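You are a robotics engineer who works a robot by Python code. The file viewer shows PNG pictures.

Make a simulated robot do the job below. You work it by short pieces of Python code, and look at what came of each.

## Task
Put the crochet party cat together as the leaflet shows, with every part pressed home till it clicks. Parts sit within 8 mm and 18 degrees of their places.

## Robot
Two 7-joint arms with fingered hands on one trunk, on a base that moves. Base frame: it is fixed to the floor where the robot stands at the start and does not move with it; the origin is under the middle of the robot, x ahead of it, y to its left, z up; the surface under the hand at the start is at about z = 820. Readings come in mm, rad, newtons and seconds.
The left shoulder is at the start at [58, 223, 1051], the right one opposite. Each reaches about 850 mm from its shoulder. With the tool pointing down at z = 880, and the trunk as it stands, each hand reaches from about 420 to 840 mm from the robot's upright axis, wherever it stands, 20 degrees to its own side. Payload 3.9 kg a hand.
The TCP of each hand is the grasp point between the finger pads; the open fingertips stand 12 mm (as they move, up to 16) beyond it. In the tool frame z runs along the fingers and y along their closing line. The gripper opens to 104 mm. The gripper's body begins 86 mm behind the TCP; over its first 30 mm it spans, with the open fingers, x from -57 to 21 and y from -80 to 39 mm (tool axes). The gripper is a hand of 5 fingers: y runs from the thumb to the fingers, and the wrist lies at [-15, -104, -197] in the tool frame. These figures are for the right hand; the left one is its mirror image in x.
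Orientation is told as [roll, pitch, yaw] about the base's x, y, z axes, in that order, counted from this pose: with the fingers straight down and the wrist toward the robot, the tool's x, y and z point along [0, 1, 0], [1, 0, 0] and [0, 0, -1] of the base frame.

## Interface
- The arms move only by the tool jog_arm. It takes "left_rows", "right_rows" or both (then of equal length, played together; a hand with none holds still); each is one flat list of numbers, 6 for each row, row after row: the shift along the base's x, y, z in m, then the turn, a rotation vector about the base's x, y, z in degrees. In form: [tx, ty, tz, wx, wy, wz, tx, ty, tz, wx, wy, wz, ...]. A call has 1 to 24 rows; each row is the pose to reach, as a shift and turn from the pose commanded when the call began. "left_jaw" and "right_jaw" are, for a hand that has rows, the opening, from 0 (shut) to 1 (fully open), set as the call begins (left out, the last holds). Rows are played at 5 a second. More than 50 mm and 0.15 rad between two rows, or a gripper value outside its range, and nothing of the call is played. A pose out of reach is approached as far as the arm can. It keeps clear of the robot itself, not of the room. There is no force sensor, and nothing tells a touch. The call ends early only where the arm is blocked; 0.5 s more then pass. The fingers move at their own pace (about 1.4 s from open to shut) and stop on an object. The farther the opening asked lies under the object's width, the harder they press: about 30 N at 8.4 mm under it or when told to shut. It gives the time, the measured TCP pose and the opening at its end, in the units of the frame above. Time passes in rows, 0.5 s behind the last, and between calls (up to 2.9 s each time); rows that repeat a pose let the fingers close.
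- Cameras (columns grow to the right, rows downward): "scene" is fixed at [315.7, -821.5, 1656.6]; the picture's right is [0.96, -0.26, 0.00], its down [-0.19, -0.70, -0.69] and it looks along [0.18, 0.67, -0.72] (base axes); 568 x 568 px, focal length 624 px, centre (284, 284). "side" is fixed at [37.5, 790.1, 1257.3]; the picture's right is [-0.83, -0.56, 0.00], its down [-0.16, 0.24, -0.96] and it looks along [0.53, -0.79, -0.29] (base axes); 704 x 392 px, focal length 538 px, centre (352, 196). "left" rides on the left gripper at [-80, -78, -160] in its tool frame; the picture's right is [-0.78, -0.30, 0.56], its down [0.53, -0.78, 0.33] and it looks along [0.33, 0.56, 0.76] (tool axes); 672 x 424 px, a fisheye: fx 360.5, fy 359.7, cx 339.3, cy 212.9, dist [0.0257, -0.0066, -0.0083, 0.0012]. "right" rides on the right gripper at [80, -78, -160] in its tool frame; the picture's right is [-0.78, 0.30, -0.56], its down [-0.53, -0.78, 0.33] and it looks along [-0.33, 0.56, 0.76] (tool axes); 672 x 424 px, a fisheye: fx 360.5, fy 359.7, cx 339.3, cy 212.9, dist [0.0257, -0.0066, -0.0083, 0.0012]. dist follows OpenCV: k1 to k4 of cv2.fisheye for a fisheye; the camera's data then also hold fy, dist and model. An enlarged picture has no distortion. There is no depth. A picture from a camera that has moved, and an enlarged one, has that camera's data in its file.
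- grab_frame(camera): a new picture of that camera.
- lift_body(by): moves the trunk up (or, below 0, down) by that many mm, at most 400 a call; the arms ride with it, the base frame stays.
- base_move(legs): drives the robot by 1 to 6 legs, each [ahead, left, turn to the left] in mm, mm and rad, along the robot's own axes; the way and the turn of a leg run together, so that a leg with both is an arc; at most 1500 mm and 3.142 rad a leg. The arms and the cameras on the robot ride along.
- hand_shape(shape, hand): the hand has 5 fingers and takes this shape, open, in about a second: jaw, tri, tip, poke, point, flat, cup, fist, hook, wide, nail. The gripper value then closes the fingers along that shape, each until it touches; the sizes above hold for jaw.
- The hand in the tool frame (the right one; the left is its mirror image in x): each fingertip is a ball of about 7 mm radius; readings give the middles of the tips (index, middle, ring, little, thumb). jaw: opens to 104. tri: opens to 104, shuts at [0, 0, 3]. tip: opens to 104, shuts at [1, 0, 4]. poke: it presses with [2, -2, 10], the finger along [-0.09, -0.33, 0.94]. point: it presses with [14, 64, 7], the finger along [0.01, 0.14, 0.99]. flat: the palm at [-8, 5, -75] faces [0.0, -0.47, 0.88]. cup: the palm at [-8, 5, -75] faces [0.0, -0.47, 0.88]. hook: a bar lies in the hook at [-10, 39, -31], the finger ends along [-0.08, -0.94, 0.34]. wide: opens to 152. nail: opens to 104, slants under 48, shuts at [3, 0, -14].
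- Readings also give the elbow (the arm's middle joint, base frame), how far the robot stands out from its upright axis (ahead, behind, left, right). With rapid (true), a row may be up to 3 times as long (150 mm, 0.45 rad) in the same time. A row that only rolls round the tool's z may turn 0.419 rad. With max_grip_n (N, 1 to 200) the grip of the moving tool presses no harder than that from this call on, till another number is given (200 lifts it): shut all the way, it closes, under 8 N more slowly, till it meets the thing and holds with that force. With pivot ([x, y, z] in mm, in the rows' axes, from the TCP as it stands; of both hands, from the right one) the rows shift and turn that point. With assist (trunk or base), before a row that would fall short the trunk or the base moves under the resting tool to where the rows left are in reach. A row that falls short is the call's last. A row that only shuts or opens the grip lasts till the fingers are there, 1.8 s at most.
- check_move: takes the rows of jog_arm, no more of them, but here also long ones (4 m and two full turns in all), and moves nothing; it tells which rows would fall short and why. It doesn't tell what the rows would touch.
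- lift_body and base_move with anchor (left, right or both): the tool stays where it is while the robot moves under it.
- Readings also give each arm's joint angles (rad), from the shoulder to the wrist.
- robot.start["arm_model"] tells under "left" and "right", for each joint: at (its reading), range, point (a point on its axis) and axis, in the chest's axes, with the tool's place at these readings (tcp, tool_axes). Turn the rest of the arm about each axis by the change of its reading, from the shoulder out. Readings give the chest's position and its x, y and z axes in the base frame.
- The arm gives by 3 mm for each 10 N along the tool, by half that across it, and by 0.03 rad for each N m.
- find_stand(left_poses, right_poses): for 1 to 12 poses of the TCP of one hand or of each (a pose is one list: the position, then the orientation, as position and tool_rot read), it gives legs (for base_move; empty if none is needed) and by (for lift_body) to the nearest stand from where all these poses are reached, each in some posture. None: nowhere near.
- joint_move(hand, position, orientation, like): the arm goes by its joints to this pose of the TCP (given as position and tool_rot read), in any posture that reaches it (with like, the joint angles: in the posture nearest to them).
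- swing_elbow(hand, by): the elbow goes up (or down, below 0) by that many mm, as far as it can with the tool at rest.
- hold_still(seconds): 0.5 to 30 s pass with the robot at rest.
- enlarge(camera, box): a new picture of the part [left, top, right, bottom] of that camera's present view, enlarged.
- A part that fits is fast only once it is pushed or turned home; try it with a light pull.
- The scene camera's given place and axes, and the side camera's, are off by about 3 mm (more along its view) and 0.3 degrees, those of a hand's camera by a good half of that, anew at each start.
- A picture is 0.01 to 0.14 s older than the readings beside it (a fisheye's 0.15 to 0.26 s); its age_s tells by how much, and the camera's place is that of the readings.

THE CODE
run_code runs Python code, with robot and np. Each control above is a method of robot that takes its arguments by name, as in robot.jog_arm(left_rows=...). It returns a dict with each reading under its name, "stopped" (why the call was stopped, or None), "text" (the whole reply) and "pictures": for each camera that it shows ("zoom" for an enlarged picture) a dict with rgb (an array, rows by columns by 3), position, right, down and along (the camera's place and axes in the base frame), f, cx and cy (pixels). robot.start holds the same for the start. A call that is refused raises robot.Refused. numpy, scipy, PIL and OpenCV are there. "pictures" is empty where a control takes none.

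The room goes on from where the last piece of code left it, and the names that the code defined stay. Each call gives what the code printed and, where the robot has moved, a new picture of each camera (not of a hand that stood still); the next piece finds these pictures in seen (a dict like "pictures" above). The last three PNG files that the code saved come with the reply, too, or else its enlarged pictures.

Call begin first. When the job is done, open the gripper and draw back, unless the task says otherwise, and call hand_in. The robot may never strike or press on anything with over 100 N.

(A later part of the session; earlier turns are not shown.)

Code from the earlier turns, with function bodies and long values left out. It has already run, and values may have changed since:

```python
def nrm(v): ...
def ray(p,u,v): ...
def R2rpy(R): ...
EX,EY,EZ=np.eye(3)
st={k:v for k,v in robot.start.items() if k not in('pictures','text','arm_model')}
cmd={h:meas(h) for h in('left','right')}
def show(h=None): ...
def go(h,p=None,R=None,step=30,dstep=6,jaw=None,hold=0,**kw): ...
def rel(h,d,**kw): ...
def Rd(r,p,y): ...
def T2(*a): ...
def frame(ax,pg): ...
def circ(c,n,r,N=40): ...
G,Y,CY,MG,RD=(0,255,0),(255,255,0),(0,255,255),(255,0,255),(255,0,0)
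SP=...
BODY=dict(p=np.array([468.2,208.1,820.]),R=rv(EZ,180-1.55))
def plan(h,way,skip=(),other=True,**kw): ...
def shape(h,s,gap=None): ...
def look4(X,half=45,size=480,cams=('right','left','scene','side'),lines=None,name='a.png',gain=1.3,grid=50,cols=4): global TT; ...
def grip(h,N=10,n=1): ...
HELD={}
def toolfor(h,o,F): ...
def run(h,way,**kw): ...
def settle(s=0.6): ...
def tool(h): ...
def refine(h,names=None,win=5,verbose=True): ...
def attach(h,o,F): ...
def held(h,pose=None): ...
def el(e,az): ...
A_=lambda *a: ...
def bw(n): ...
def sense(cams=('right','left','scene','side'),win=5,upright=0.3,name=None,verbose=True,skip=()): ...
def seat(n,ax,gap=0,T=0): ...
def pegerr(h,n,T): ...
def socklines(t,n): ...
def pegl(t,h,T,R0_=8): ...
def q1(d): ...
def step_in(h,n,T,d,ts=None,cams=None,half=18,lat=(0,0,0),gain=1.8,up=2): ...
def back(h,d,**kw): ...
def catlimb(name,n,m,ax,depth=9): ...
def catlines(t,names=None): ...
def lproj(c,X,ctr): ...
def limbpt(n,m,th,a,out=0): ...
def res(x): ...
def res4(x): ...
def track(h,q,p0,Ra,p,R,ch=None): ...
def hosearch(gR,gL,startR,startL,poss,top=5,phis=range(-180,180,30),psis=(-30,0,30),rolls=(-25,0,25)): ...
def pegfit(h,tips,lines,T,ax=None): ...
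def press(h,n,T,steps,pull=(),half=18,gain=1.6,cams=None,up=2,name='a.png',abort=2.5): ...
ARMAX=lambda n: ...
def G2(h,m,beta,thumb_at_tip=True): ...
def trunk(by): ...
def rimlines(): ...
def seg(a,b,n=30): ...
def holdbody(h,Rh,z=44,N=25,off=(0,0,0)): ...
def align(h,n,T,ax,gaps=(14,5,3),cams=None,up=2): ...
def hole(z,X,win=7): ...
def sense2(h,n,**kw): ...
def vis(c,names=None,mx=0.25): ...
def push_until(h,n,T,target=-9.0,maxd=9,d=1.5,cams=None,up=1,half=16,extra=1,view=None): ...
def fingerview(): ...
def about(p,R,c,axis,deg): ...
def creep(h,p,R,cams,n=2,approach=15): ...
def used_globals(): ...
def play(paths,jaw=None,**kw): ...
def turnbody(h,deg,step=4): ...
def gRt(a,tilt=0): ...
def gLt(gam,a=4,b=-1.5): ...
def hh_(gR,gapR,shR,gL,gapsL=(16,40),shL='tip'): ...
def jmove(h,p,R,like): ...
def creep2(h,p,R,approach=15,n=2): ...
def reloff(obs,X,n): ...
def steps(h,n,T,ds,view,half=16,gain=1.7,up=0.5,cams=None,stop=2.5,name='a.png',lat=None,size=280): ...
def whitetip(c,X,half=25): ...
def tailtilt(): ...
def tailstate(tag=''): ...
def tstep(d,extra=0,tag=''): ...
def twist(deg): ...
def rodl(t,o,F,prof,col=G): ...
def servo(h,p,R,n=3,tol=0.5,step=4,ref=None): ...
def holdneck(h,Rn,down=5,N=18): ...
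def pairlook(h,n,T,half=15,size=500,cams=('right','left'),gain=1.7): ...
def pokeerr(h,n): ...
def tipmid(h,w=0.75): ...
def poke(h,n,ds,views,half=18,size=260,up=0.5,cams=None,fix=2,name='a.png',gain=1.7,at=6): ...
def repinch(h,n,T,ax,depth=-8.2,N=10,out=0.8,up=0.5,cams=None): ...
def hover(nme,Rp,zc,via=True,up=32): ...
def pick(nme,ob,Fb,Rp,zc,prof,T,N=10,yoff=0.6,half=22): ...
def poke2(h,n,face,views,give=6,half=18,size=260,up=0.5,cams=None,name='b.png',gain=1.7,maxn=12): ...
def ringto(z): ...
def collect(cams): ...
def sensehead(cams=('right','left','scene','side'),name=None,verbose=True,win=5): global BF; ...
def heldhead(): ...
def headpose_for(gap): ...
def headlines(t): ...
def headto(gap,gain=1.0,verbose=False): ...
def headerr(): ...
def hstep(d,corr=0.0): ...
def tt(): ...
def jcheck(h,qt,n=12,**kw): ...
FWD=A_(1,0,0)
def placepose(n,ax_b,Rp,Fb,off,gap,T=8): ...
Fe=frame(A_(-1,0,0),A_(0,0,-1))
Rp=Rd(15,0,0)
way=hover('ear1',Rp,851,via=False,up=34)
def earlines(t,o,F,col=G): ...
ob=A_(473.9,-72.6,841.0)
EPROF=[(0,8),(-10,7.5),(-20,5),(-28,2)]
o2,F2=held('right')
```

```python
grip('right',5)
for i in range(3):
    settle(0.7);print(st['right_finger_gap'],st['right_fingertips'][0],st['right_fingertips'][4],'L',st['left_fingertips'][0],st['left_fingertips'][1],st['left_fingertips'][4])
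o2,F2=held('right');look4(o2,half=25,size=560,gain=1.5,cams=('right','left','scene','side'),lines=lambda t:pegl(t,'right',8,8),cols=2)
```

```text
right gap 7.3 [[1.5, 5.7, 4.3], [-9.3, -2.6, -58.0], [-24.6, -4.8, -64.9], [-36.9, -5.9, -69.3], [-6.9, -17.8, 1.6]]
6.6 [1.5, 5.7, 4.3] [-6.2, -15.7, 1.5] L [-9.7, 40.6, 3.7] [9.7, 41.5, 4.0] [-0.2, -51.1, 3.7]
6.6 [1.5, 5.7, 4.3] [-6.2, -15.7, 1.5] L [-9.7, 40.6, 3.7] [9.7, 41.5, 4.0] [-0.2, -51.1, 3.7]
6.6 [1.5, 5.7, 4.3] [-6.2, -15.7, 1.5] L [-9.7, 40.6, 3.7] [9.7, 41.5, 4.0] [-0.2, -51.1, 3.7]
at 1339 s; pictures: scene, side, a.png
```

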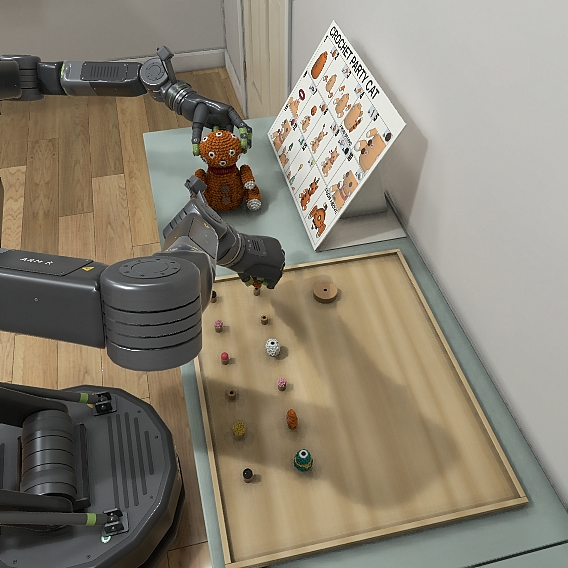

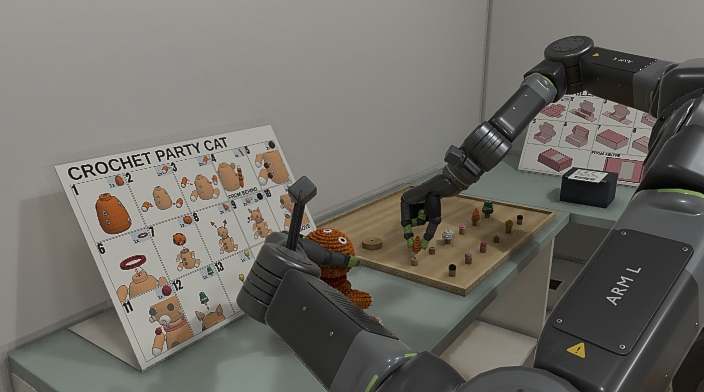

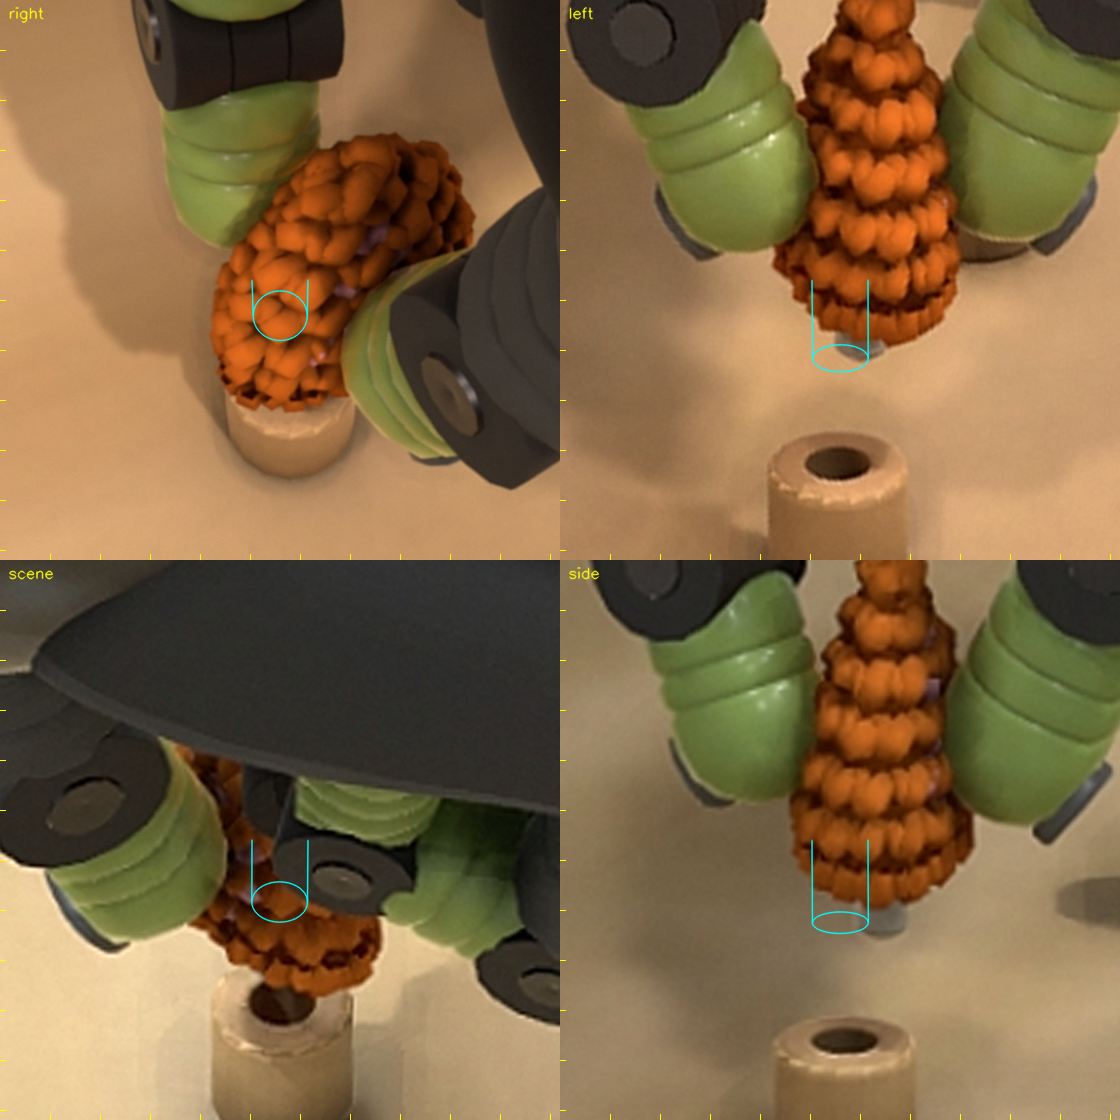

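```python
X=T2((TT['left'],301,349),(TT['side'],323,365),(TT['scene'],295,443));print(X,'model tip',o2+8*F2[:,1])
Fq=frame(el(0,209),A_(0,0,-1));attach('right',X+[0,0,8],Fq)
n='hearR';p,R=toolfor('right',*seat(n,BODY['R']@FWD,35,8));print(p,np.degrees(R2rpy(R)))
way=[(cmd['right'][0]+[0,0,60],cmd['right'][1]),([460,40,1030],Rd(10,0,30)),(p+[0,-50,20],R),(p,R)]
plan('right',way)
```

```text
[472.33 -81.54 849.27] model tip [472.62 -72.72 852.99]
[ 407.46  219.89 1028.65] [-12.6  -14.05  59.81]
right [475.08 -73.37 935.34] ik True mg 0.44 [(56.3, 'rim', 't0'), (58.1, 'tray', 't0'), (64.1, 'table', 't0'), (65.7, 'eye1', 't4')]
right [ 460.   40. 1030.] ik True mg 0.46 [(100.8, 'rim', 't0'), (105.9, 'eye1', 't4'), (113.8, 'tray', 't0'), (119.8, 'table', 't0')]
right [ 407.46  169.89 1048.65] ik True mg 0.48 [(70.8, 'cat_head', 't0'), (85.8, 'OTHER', 't0'), (128.1, 'body', 't0'), (128.3, 'cat_ring', 't0')]
right [ 407.46  219.89 1028.65] ik True mg 0.32 [(44.0, 'OTHER', 't0'), (49.9, 'cat_head', 't0'), (107.4, 'body', 't0'), (107.9, 'cat_ring', 't4')]
every row is in reach
at 1339 s; pictures: scene, side
```

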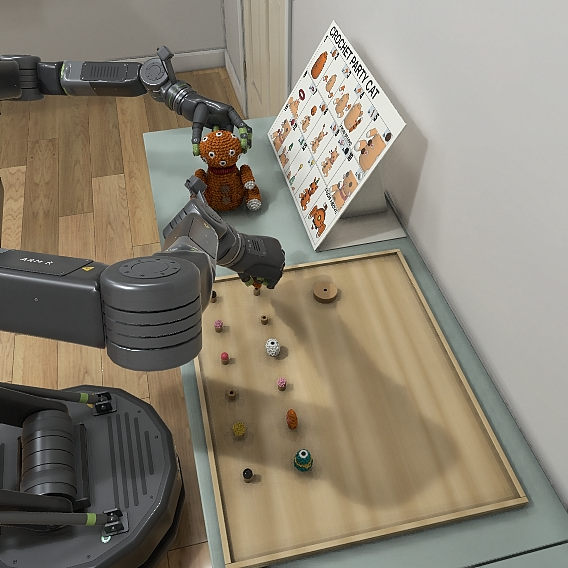

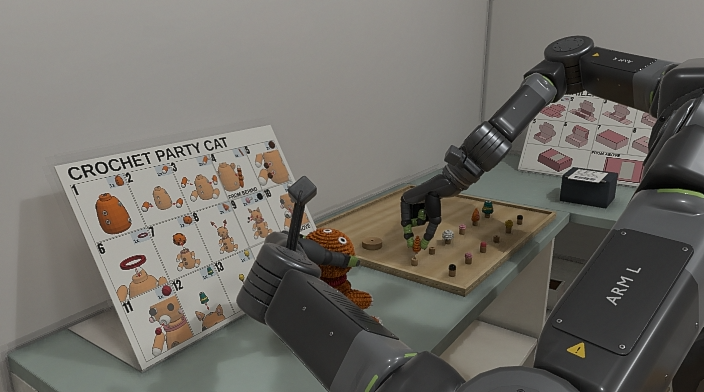

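```python
o2,F2=held('right');look4(o2+[0,4,10],half=30,size=600,gain=1.5,cams=('right','left','scene','side'),lines=lambda t:pegl(t,'right',8,8),cols=2)
```

```text
at 1339 s; pictures: a.png
```

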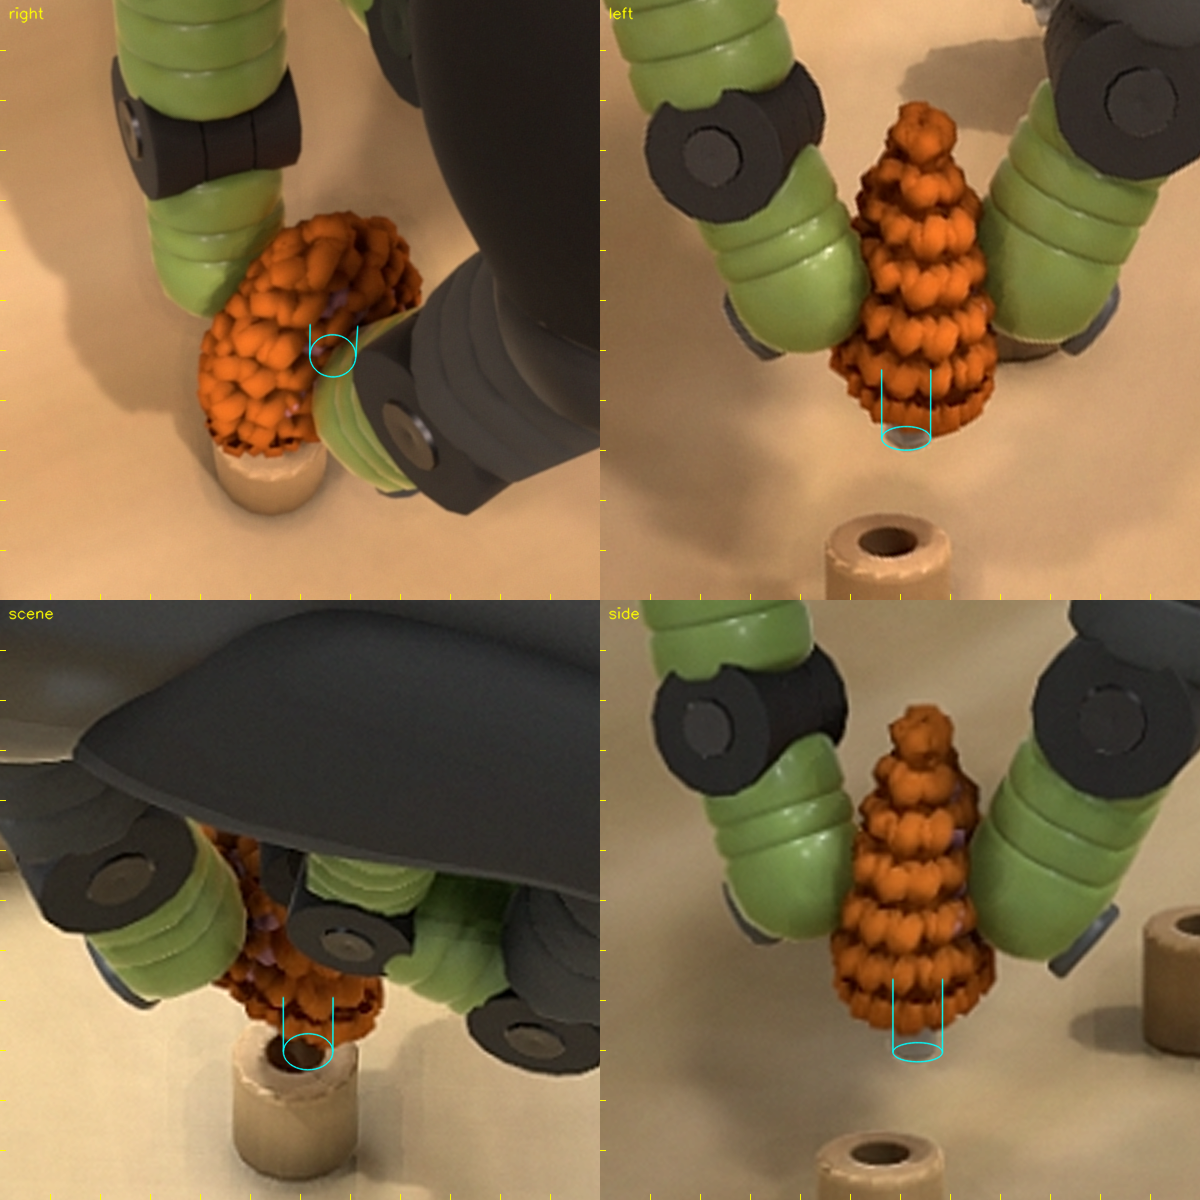

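```python
Xa=T2((TT['right'],308,255),(TT['left'],322,130),(TT['side'],321,133));print(Xa,X,np.linalg.norm(Xa-X),nrm(X-Xa))
pg=nrm(X-Xa);Fq=frame(el(0,209)-(el(0,209)@pg)*pg,pg);attach('right',X-8*pg,Fq)
o2,F2=held('right')
def earlines(t,o,F,col=G):
    L=[]
    for d,a,b in ((0,13,7.5),(-9,12,7.5),(-18,8,5.5),(-27,3,3)):
        th=np.linspace(0,2*np.pi,40);L.append((o+F[:,1]*d+np.outer(b*np.cos(th),F[:,0])+np.outer(a*np.sin(th),F[:,2]),col))
    return L
look4(o2+[0,4,10],half=30,size=450,gain=1.5,cams=('right','left','scene','side'),lines=lambda t:pegl(t,'right',8,8)+earlines(t,o2,F2),name='b.png')
p,R=toolfor('right',*seat(n,BODY['R']@FWD,35,8));print(p,np.degrees(R2rpy(R)))
way=[(cmd['right'][0]+[0,0,60],cmd['right'][1]),([460,40,1030],Rd(10,0,30)),(p+[0,-50,20],R),(p,R)]
plan('right',way)
```

```text
tri resid [1.05 0.97 0.21]
[469.16 -76.26 886.25] [472.33 -81.54 849.27] 37.489659069452195 [ 0.08 -0.14 -0.99]
[ 410.78  219.75 1031.24] [-4.08 -9.61 57.87]
right [475.08 -73.37 935.34] ik True mg 0.44 [(56.3, 'rim', 't0'), (58.1, 'tray', 't0'), (64.1, 'table', 't0'), (65.7, 'eye1', 't4')]
right [ 460.   40. 1030.] ik True mg 0.46 [(100.8, 'rim', 't0'), (105.9, 'eye1', 't4'), (113.8, 'tray', 't0'), (119.8, 'table', 't0')]
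right [ 410.78  169.75 1051.24] ik True mg 0.51 [(71.4, 'cat_head', 't0'), (87.5, 'OTHER', 't0'), (129.1, 'body', 't0'), (129.4, 'cat_ring', 't0')]
right [ 410.78  219.75 1031.24] ik True mg 0.35 [(45.0, 'OTHER', 't0'), (50.1, 'cat_head', 't0'), (108.3, 'body', 't0'), (109.4, 'cat_ring', 't0')]
every row is in reach
at 1339 s; pictures: scene, side, b.png
```

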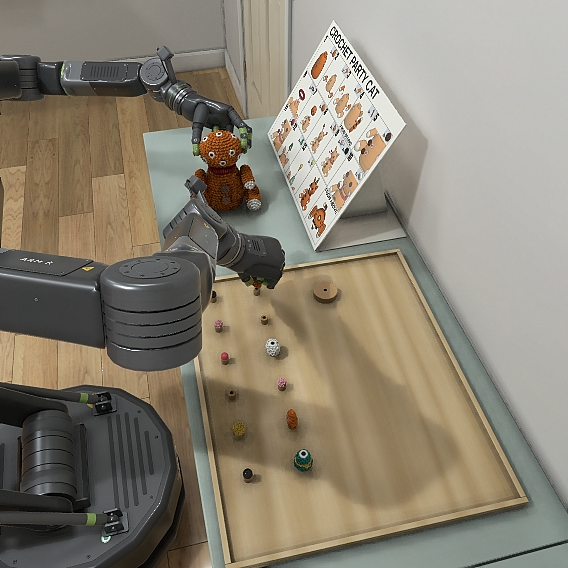

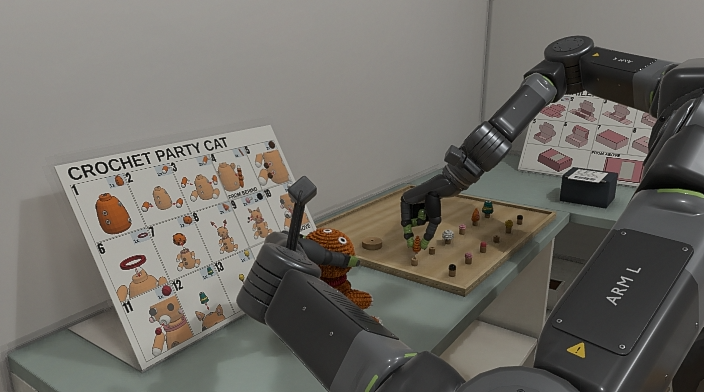

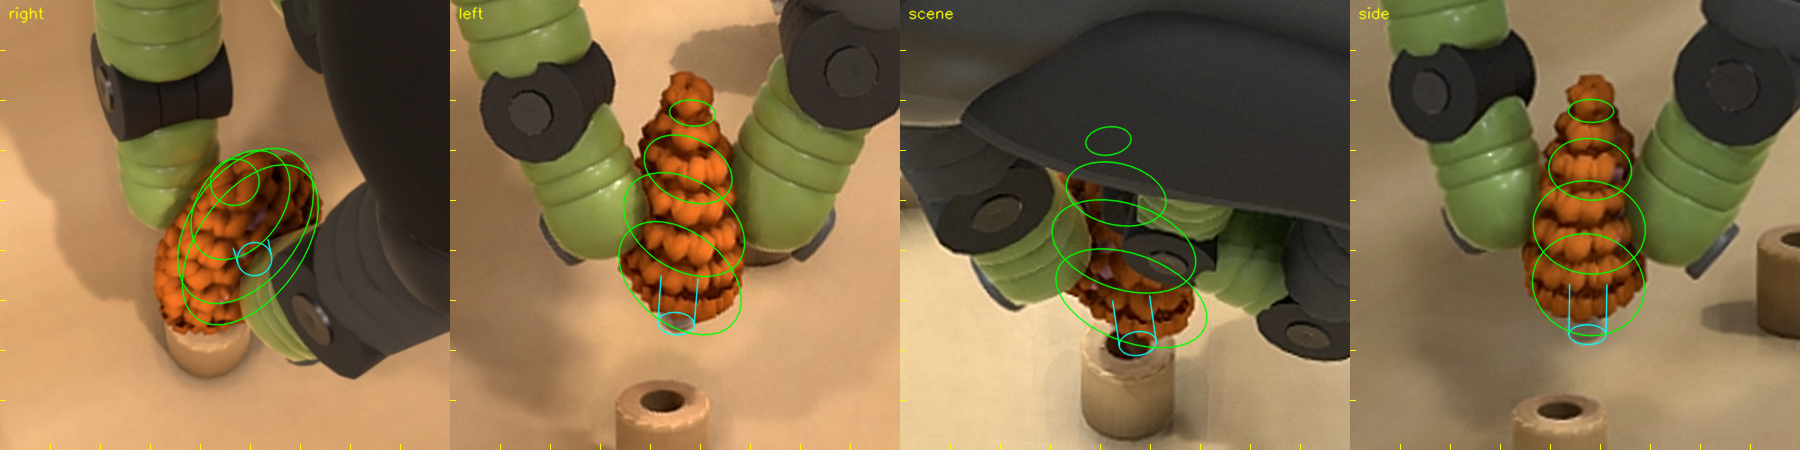

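```python
run('right',way,step=20,dstep=4);settle();sense(upright=0.5);print(st['right_finger_gap'],st['right_fingertips'][0],st['right_fingertips'][4])
o2,F2=held('right');look4(o2-F2[:,1]*8,half=30,size=600,gain=1.5,cams=('right','left','scene','side'),lines=lambda t:pegl(t,'right',8,8),cols=2)
```

```text
seen right:heyeR right:hchkR left:headtop left:hearR scene:headtop scene:hearL scene:hearR scene:heyeL scene:heyeR scene:hchkL scene:hchkR scene:hmuz side:headtop side:hearR +0 static
body [472.26 210.28 820.47] rpy [  0.59   0.27 -94.68] moved [ 0.6   0.65  0.16  0.19 -0.28  0.15] {'right': [0.15, -1.52, 0.95], 'left': [-0.87, 0.61, -0.66]}
6.6 [1.5, 5.7, 4.3] [-6.2, -15.7, 1.5]
at 1344 s; pictures: scene, right, side, z.png, a.png
```

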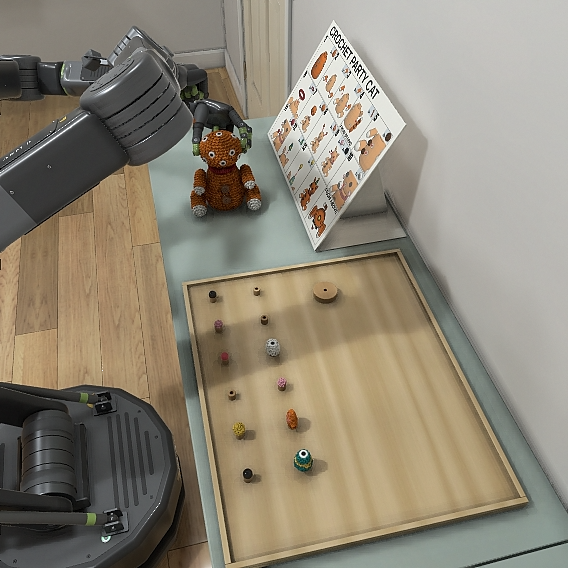

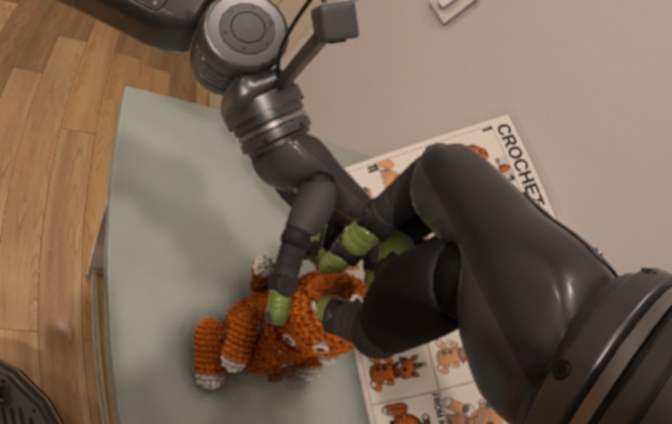

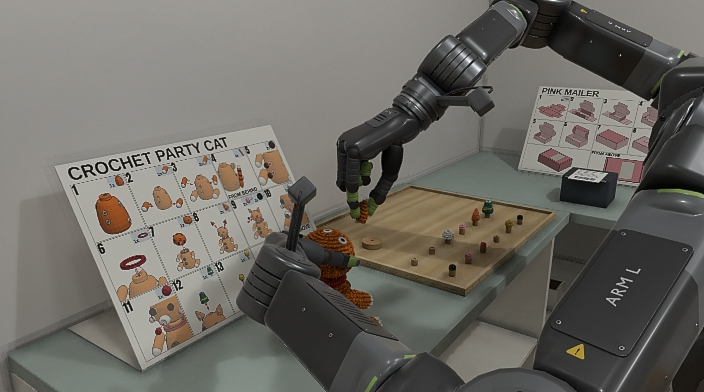

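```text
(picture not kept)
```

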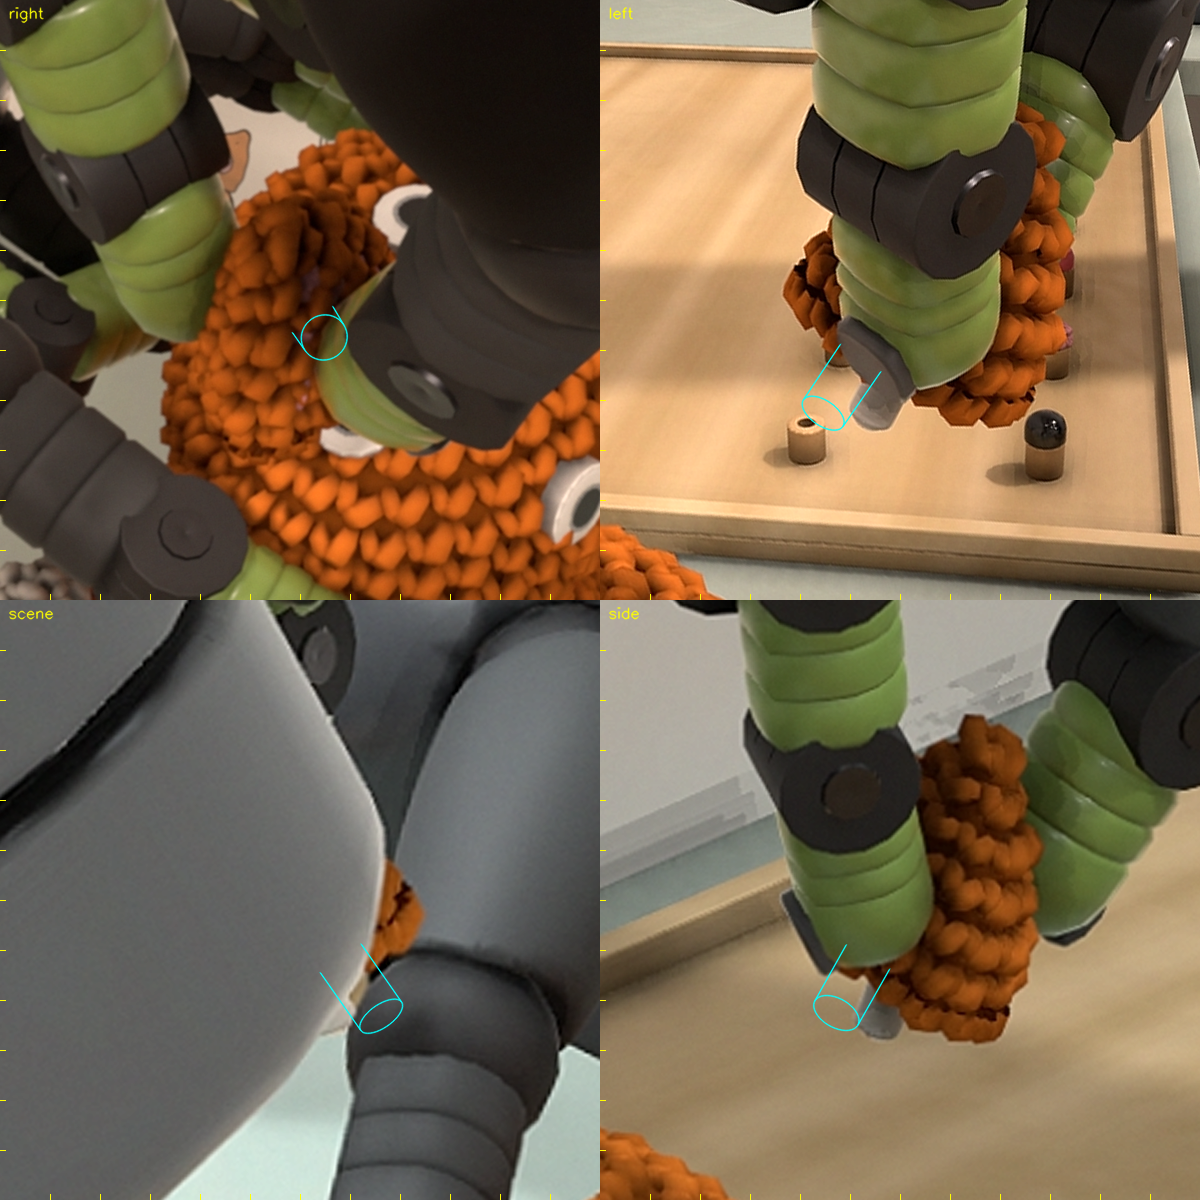

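```python
def toolray(t,u,v,h='right'):
    o,d=ray(t,u,v);p,R=tool(h);return R.T@(o-p),R.T@d
def raymeet(rs):
    A=sum(np.eye(3)-np.outer(d,d) for o,d in rs);b=sum((np.eye(3)-np.outer(d,d))@o for o,d in rs);X=np.linalg.solve(A,b)
    return X,np.array([np.linalg.norm(np.cross(X-o,d)) for o,d in rs])
ho,hF=HELD['right'];tip0=ho+8*hF[:,1];apex0=tip0-37.5*hF[:,1]
d1=Rp.T@nrm(X-np.array(TT['side']['position']))
tipT,e=raymeet([(tip0,d1),toolray(TT['left'],275,417),toolray(TT['side'],279,428)]);print(tipT,tip0,e)
apT,e=raymeet([(apex0,d1),toolray(TT['side'],392,140),toolray(TT['right'],285,235)]);print(apT,apex0,e,np.linalg.norm(tipT-apT))
pg=nrm(tipT-apT);print('dir change',np.degrees(np.arccos(pg@hF[:,1])))
HELD['right']=(tipT-8*pg,frame(hF[:,0]-(hF[:,0]@pg)*pg,pg))
o2,F2=held('right');look4(o2-F2[:,1]*8,half=30,size=500,gain=1.5,cams=('right','left','scene','side'),lines=lambda t:pegl(t,'right',8,8)+earlines(t,o2,F2))
```

```text
[-8.3  -3.99 21.56] [-13.36  -1.66  22.31] [0.15 0.17 0.31]
[ -0.    -5.54 -12.03] [  1.29  -5.   -12.04] [1.04 0.46 0.85] 34.64039133546443
dir change 9.554485675263361
at 1344 s; pictures: a.png
```

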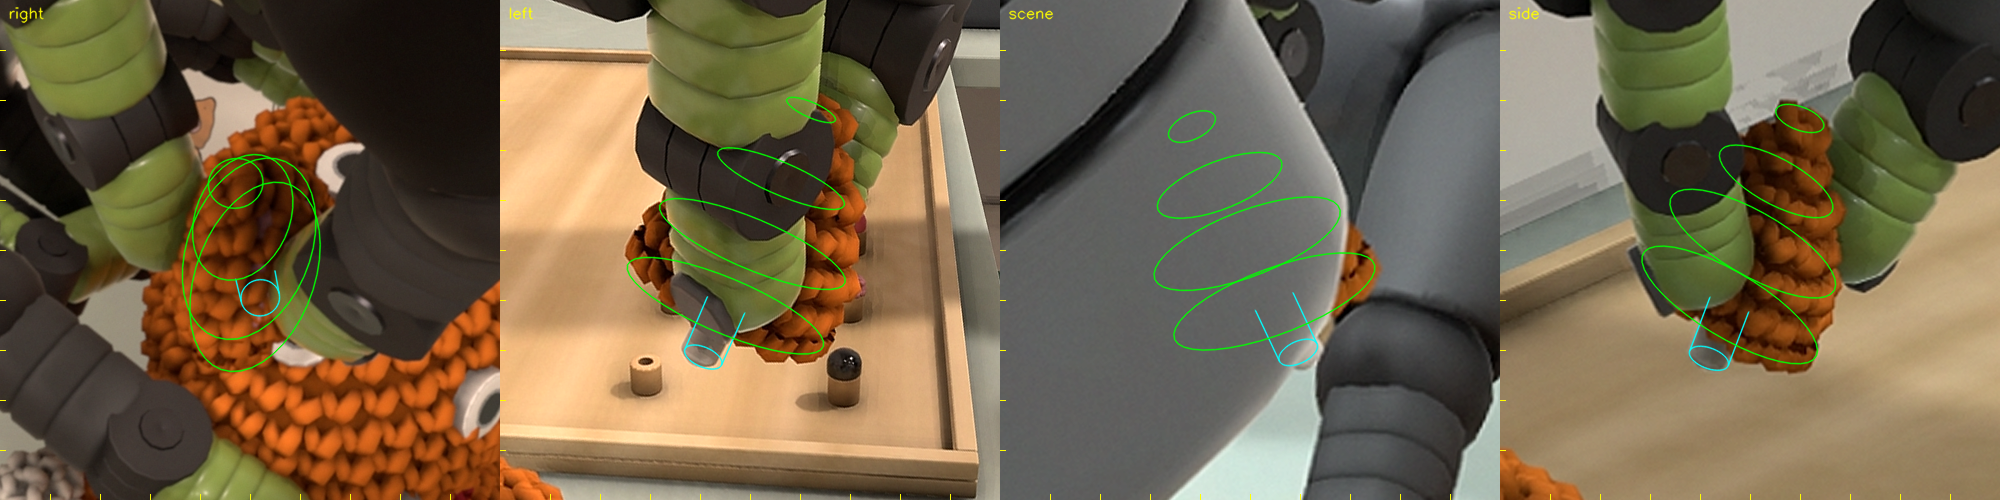

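```python
p,R=toolfor('right',*seat(n,BODY['R']@FWD,-8,8));print(np.degrees(R2rpy(R)));plan('right',[(p+bw(n)[1]*22,R),(p,R)])
align('right',n,8,FWD,gaps=(20,8,3),cams=('right','left','scene','side'),up=0.5)
pairlook('right',n,8,half=18,size=500,cams=('right','left','scene','side'),gain=1.5)
```

```text
[-13.57 -12.38  58.83]
right [ 423.59  219.18 1011.34] ik True mg 0.30 [(26.3, 'cat_head', 't0'), (28.9, 'OTHER', 't0'), (85.0, 'body', 't0'), (86.8, 'cat_ring', 't0')]
right [434.92 218.34 992.5 ] ik True mg 0.30 [(4.9, 'cat_head', 't0'), (14.4, 'OTHER', 't0'), (63.7, 'body', 't0'), (66.1, 'cat_ring', 't0')]
every row is in reach
gap 20.24 lateral [-1.05  1.97 -0.72] angle 0.1 ax in body [ 1.  0. -0.]
gap 6.57 lateral [-0.17 -0.45 -0.09] angle 0.6 ax in body [1.   0.   0.01]
gap 2.89 lateral [-0.82 -1.19 -0.44] angle 0.5 ax in body [ 1.    0.01 -0.01]
at 1349 s; pictures: scene, right, side, z.png, a.png
```

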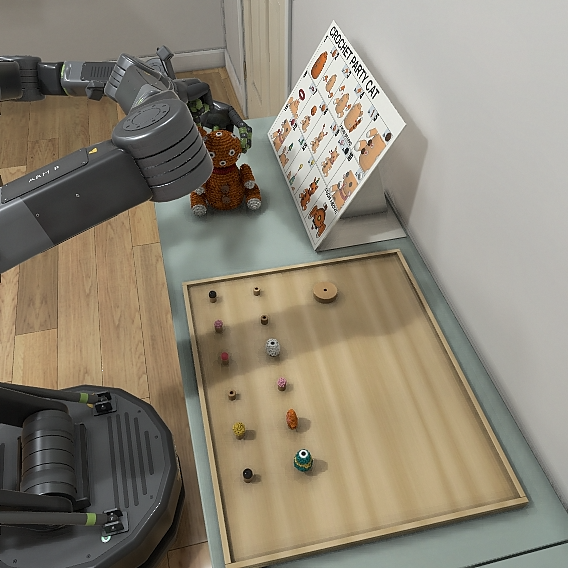

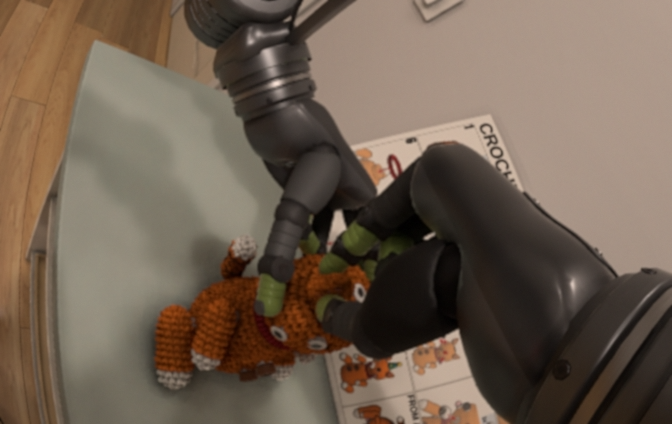

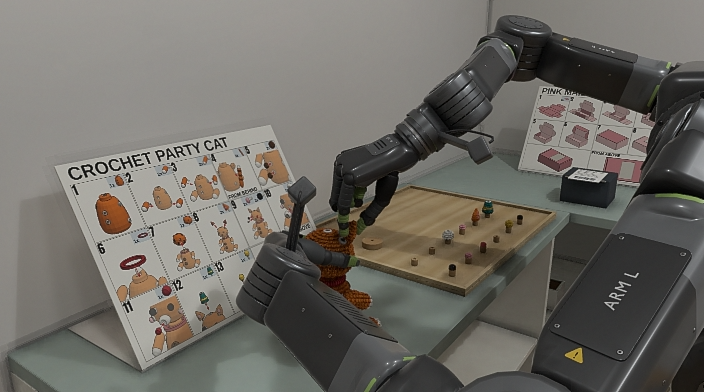

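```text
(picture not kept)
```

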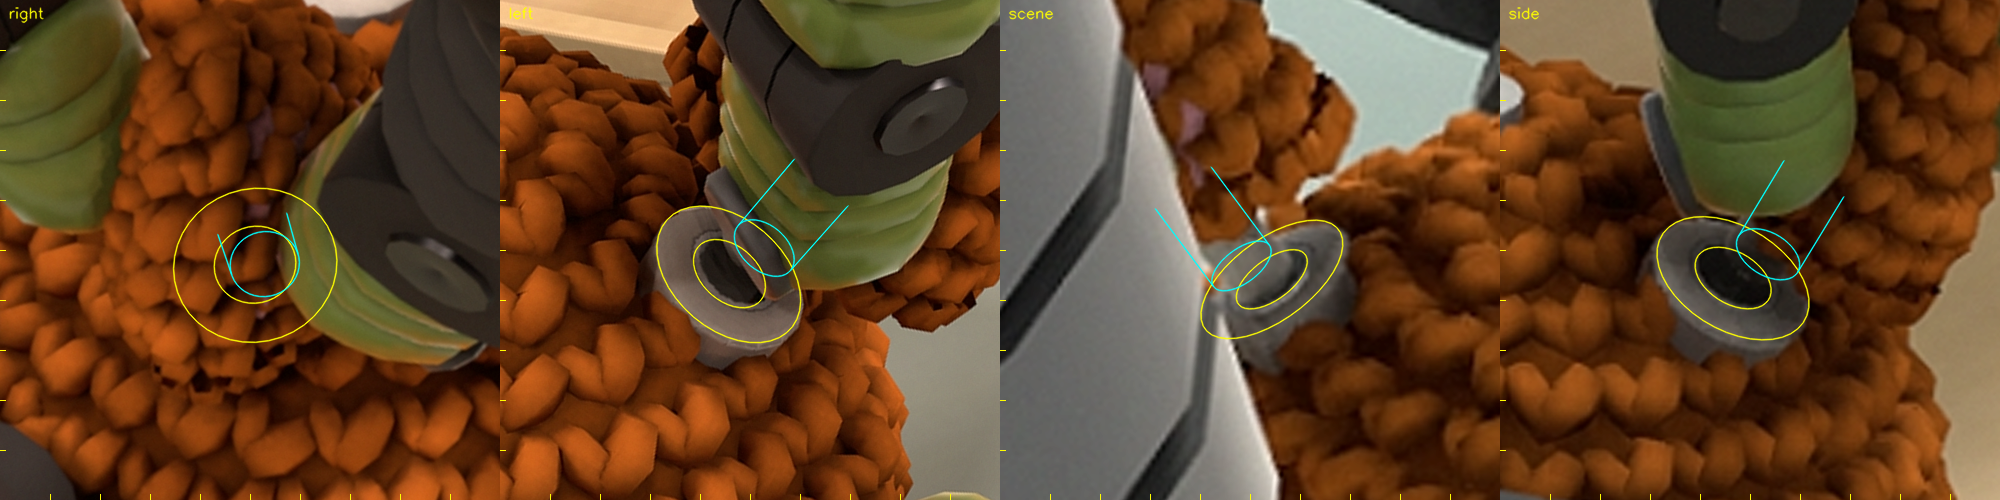

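```python
sense(upright=0.5,name='c.png');pegerr('right',n,8)
look4(bw(n)[0]+bw(n)[1]*2,half=12,size=600,cams=('left','scene','side'),gain=2.0)
```

```text
seen right:headtop right:heyeR right:hchkR left:headtop left:hearR scene:headtop scene:hearL scene:heyeL scene:heyeR scene:hchkL scene:hmuz side:headtop +0 static
body [473.37 211.1  820.7 ] rpy [  1.02   0.61 -95.44] moved [-0.11  0.01  0.01  0.01  0.04  0.04] {'right': [-0.91, -1.4, -1.24], 'left': [-1.25, 1.02, -0.18]}
gap 2.80 lateral [-0.83 -1.14 -0.45] angle 0.5 ax in body [ 1.    0.   -0.01]
at 1349 s; pictures: c.png, a.png
```

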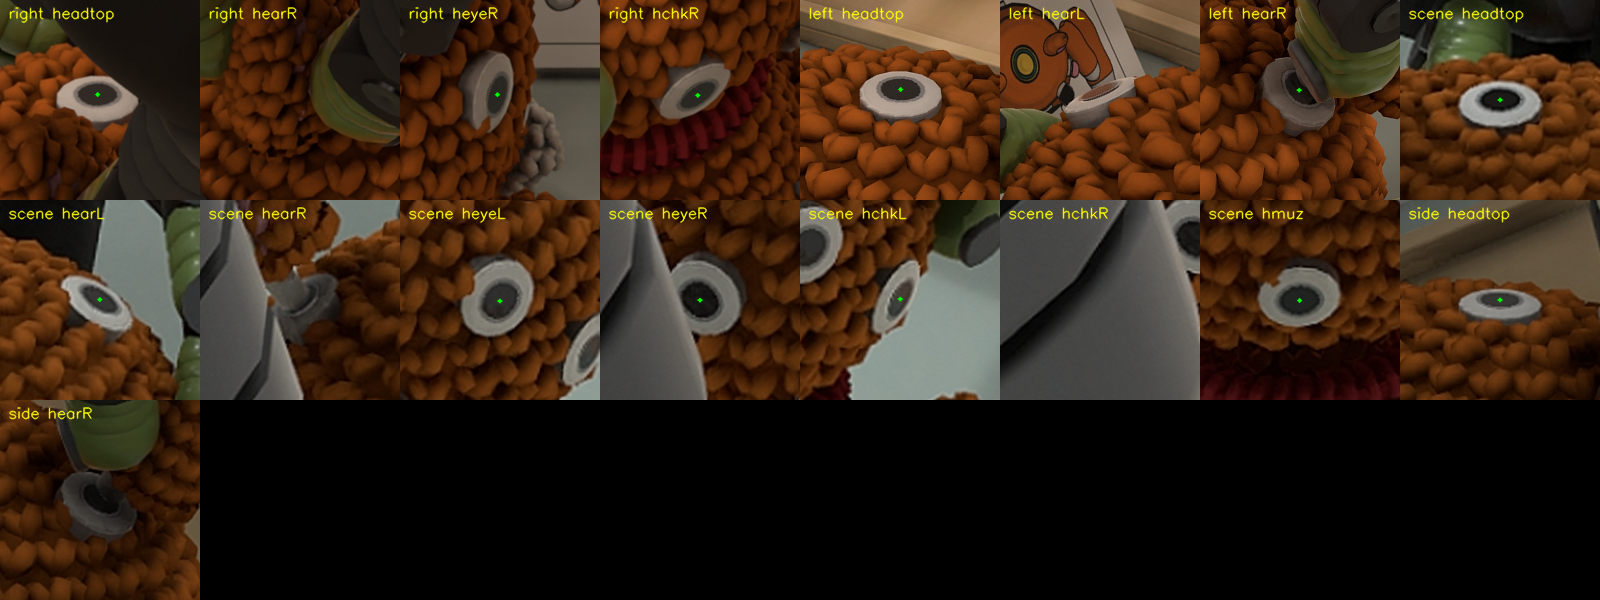

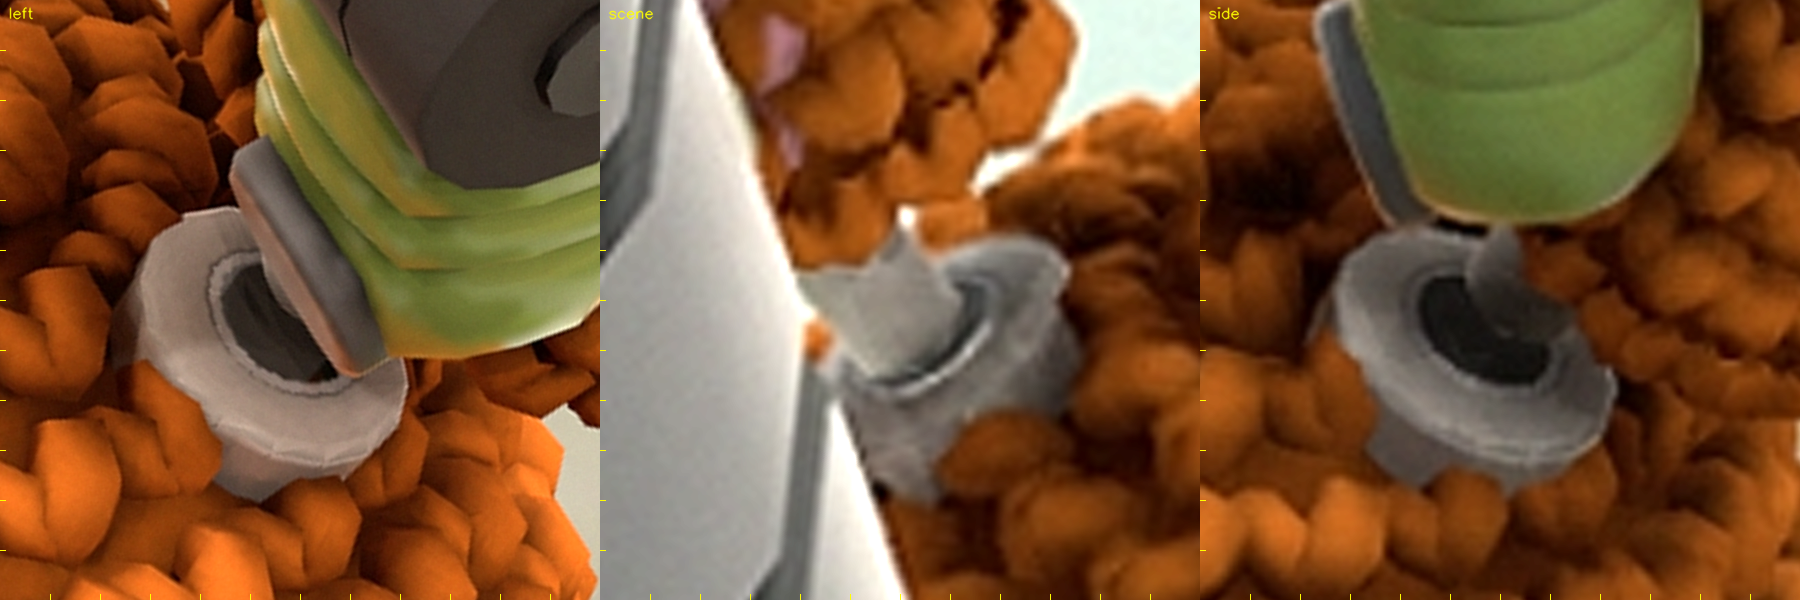

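```python
lat,gap=reloff([(TT['scene'],(303,330),(317,340)),(TT['side'],(315,295),(287,330))],*bw(n))
print(st['left_fingertips'],st['left_finger_gap'])
settle(1.0);print(st['left_fingertips'],st['right_fingertips'])
```

```text
gap 1.38 move [-0.06  1.14 -0.09] res [-0.04  0.03 -0.04 -0.03]
[[-9.7, 40.6, 3.7], [7.9, 41.8, 4.1], [25.1, -3.4, -65.6], [37.4, -5.9, -71.6], [-0.2, -51.1, 3.7]] 79.4
[[-9.7, 40.6, 3.7], [6.9, 41.2, 3.4], [25.1, -3.4, -65.6], [37.4, -5.9, -71.6], [-0.2, -51.1, 3.7]] [[1.5, 5.7, 4.3], [-9.3, -2.6, -58.0], [-25.4, -3.5, -64.7], [-36.9, -5.9, -69.3], [-6.2, -15.7, 1.5]]
at 1350 s; pictures: scene, side
```

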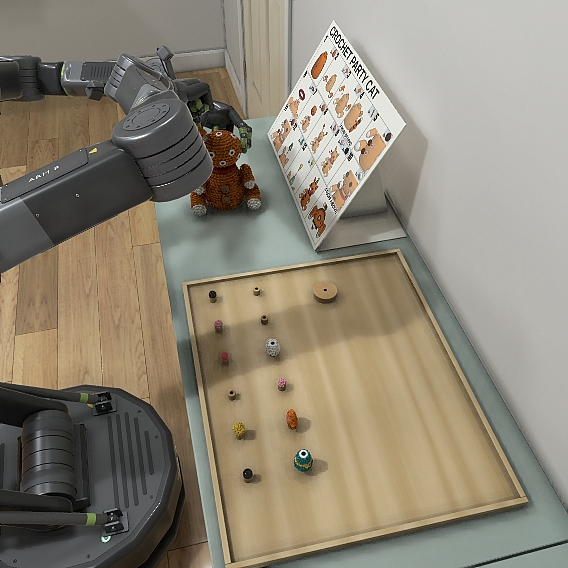

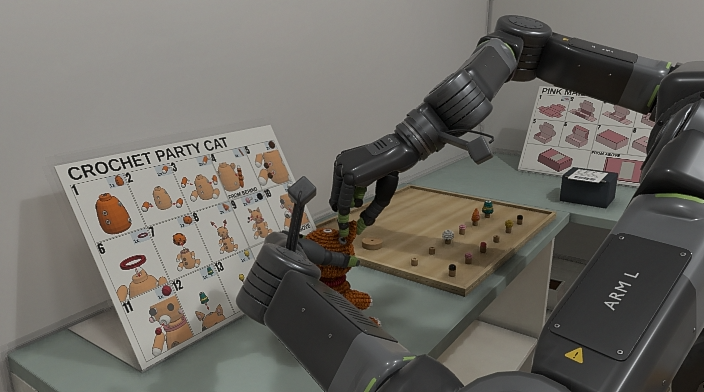

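```python
o2,F2=held('right');attach('right',o2+A_(0.75,0,0.5)-1.4*bw(n)[1],F2)
rel('right',bw(n)[1]*3);grip('left',12)
for i in range(2): settle(0.8);print(st['left_fingertips'])
sense(upright=0.5,skip=(n,));align('right',n,8,FWD,gaps=(3,2),cams=('right','left','scene','side'),up=0.5)
look4(bw(n)[0]+bw(n)[1]*2,half=12,size=600,cams=('left','scene','side'),gain=2.0)
```

```text
left gap 80.9 [[-9.7, 40.6, 3.7], [8.5, 41.9, 3.0], [25.1, -3.4, -65.6], [37.4, -5.9, -71.6], [-0.1, -51.0, 4.0]]
[[-9.7, 40.6, 3.7], [8.5, 41.9, 3.0], [25.1, -3.4, -65.6], [37.4, -5.9, -71.6], [-0.1, -51.0, 4.0]]
[[-9.7, 40.6, 3.7], [8.5, 41.9, 3.0], [25.1, -3.4, -65.6], [37.4, -5.9, -71.6], [-0.1, -51.0, 4.0]]
seen right:headtop right:heyeR right:hchkR left:headtop scene:headtop scene:hearL scene:heyeL scene:heyeR scene:hchkL scene:hmuz side:headtop +0 static
body [473.41 211.55 820.82] rpy [  1.05   0.84 -95.29] moved [ 0.04  0.45  0.12  0.22 -0.04  0.15] {'right': [-0.52, -0.77, -0.41], 'left': [-1.13, 1.22, 0.01]}
gap 2.88 lateral [-0.17 -0.37 -0.09] angle 0.2 ax in body [ 1.  0. -0.]
gap 1.48 lateral [0.28 1.   0.13] angle 0.3 ax in body [1. 0. 0.]
at 1356 s; pictures: scene, side, z.png, a.png
```

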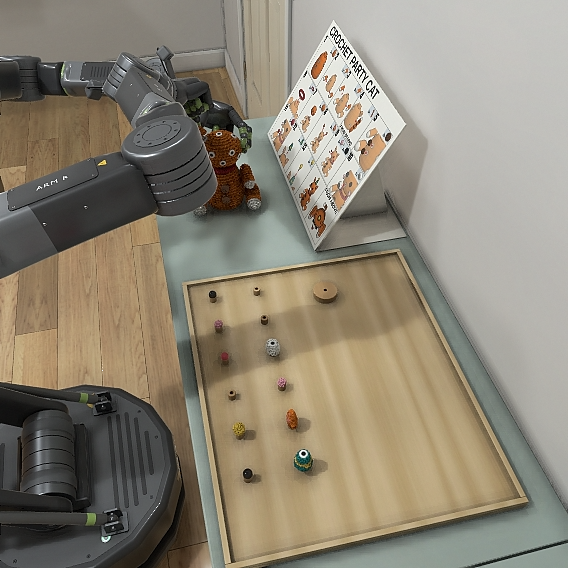

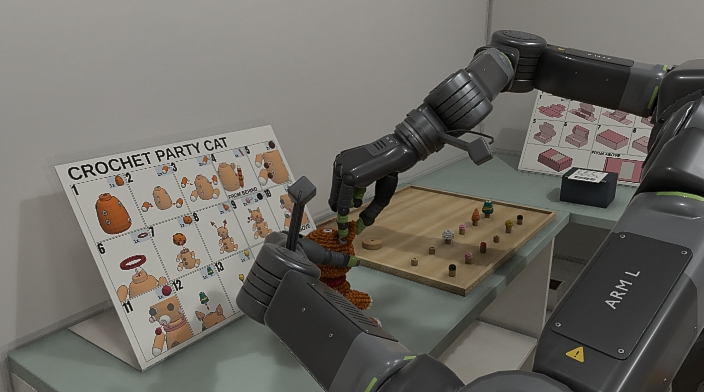

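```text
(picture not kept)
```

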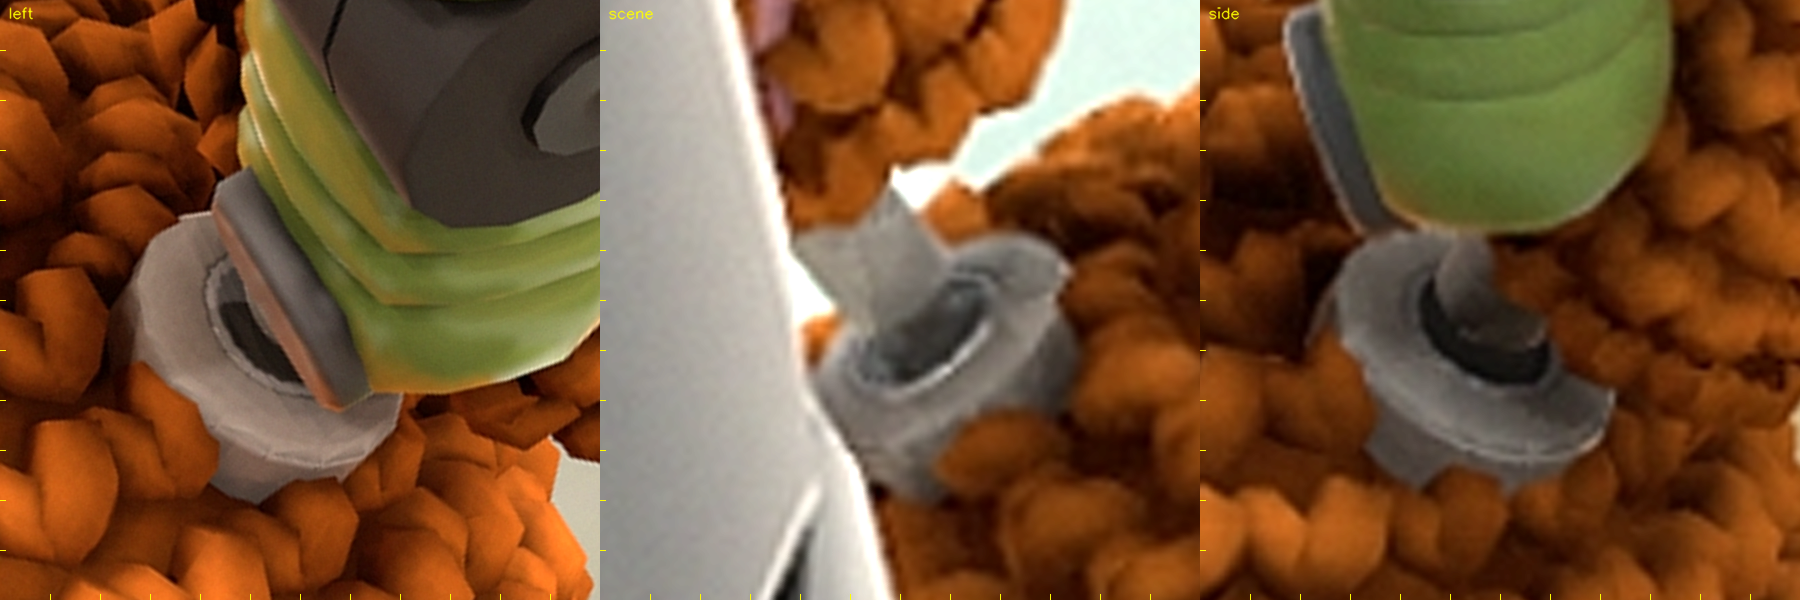

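```python
steps('right',n,8,[1.5,2,2,2,2],('scene','side','left'),half=16,cams=('right','left','scene','side'),lat=A_(-0.15,-0.5,-0.07),gain=1.9,size=320);print(st['right_fingertips'])
```

```text
cmd -0.0 gap 0.32 socket moved -0.01 hand lag 0.35 grip 6.7
cmd -2.0 gap -2.01 socket moved -0.03 hand lag 0.05 grip 6.7
cmd -4.0 gap -3.82 socket moved -0.03 hand lag 0.22 grip 6.7
cmd -6.0 gap -6.13 socket moved -0.08 hand lag -0.03 grip 6.7
cmd -8.0 gap -6.55 socket moved -0.09 hand lag 1.56 grip 6.7
[[1.5, 5.7, 4.3], [-9.3, -2.6, -58.0], [-25.4, -3.5, -64.7], [-36.9, -5.9, -69.3], [-6.2, -15.7, 1.5]]
at 1362 s; pictures: scene, right, side, z.png, a.png
```

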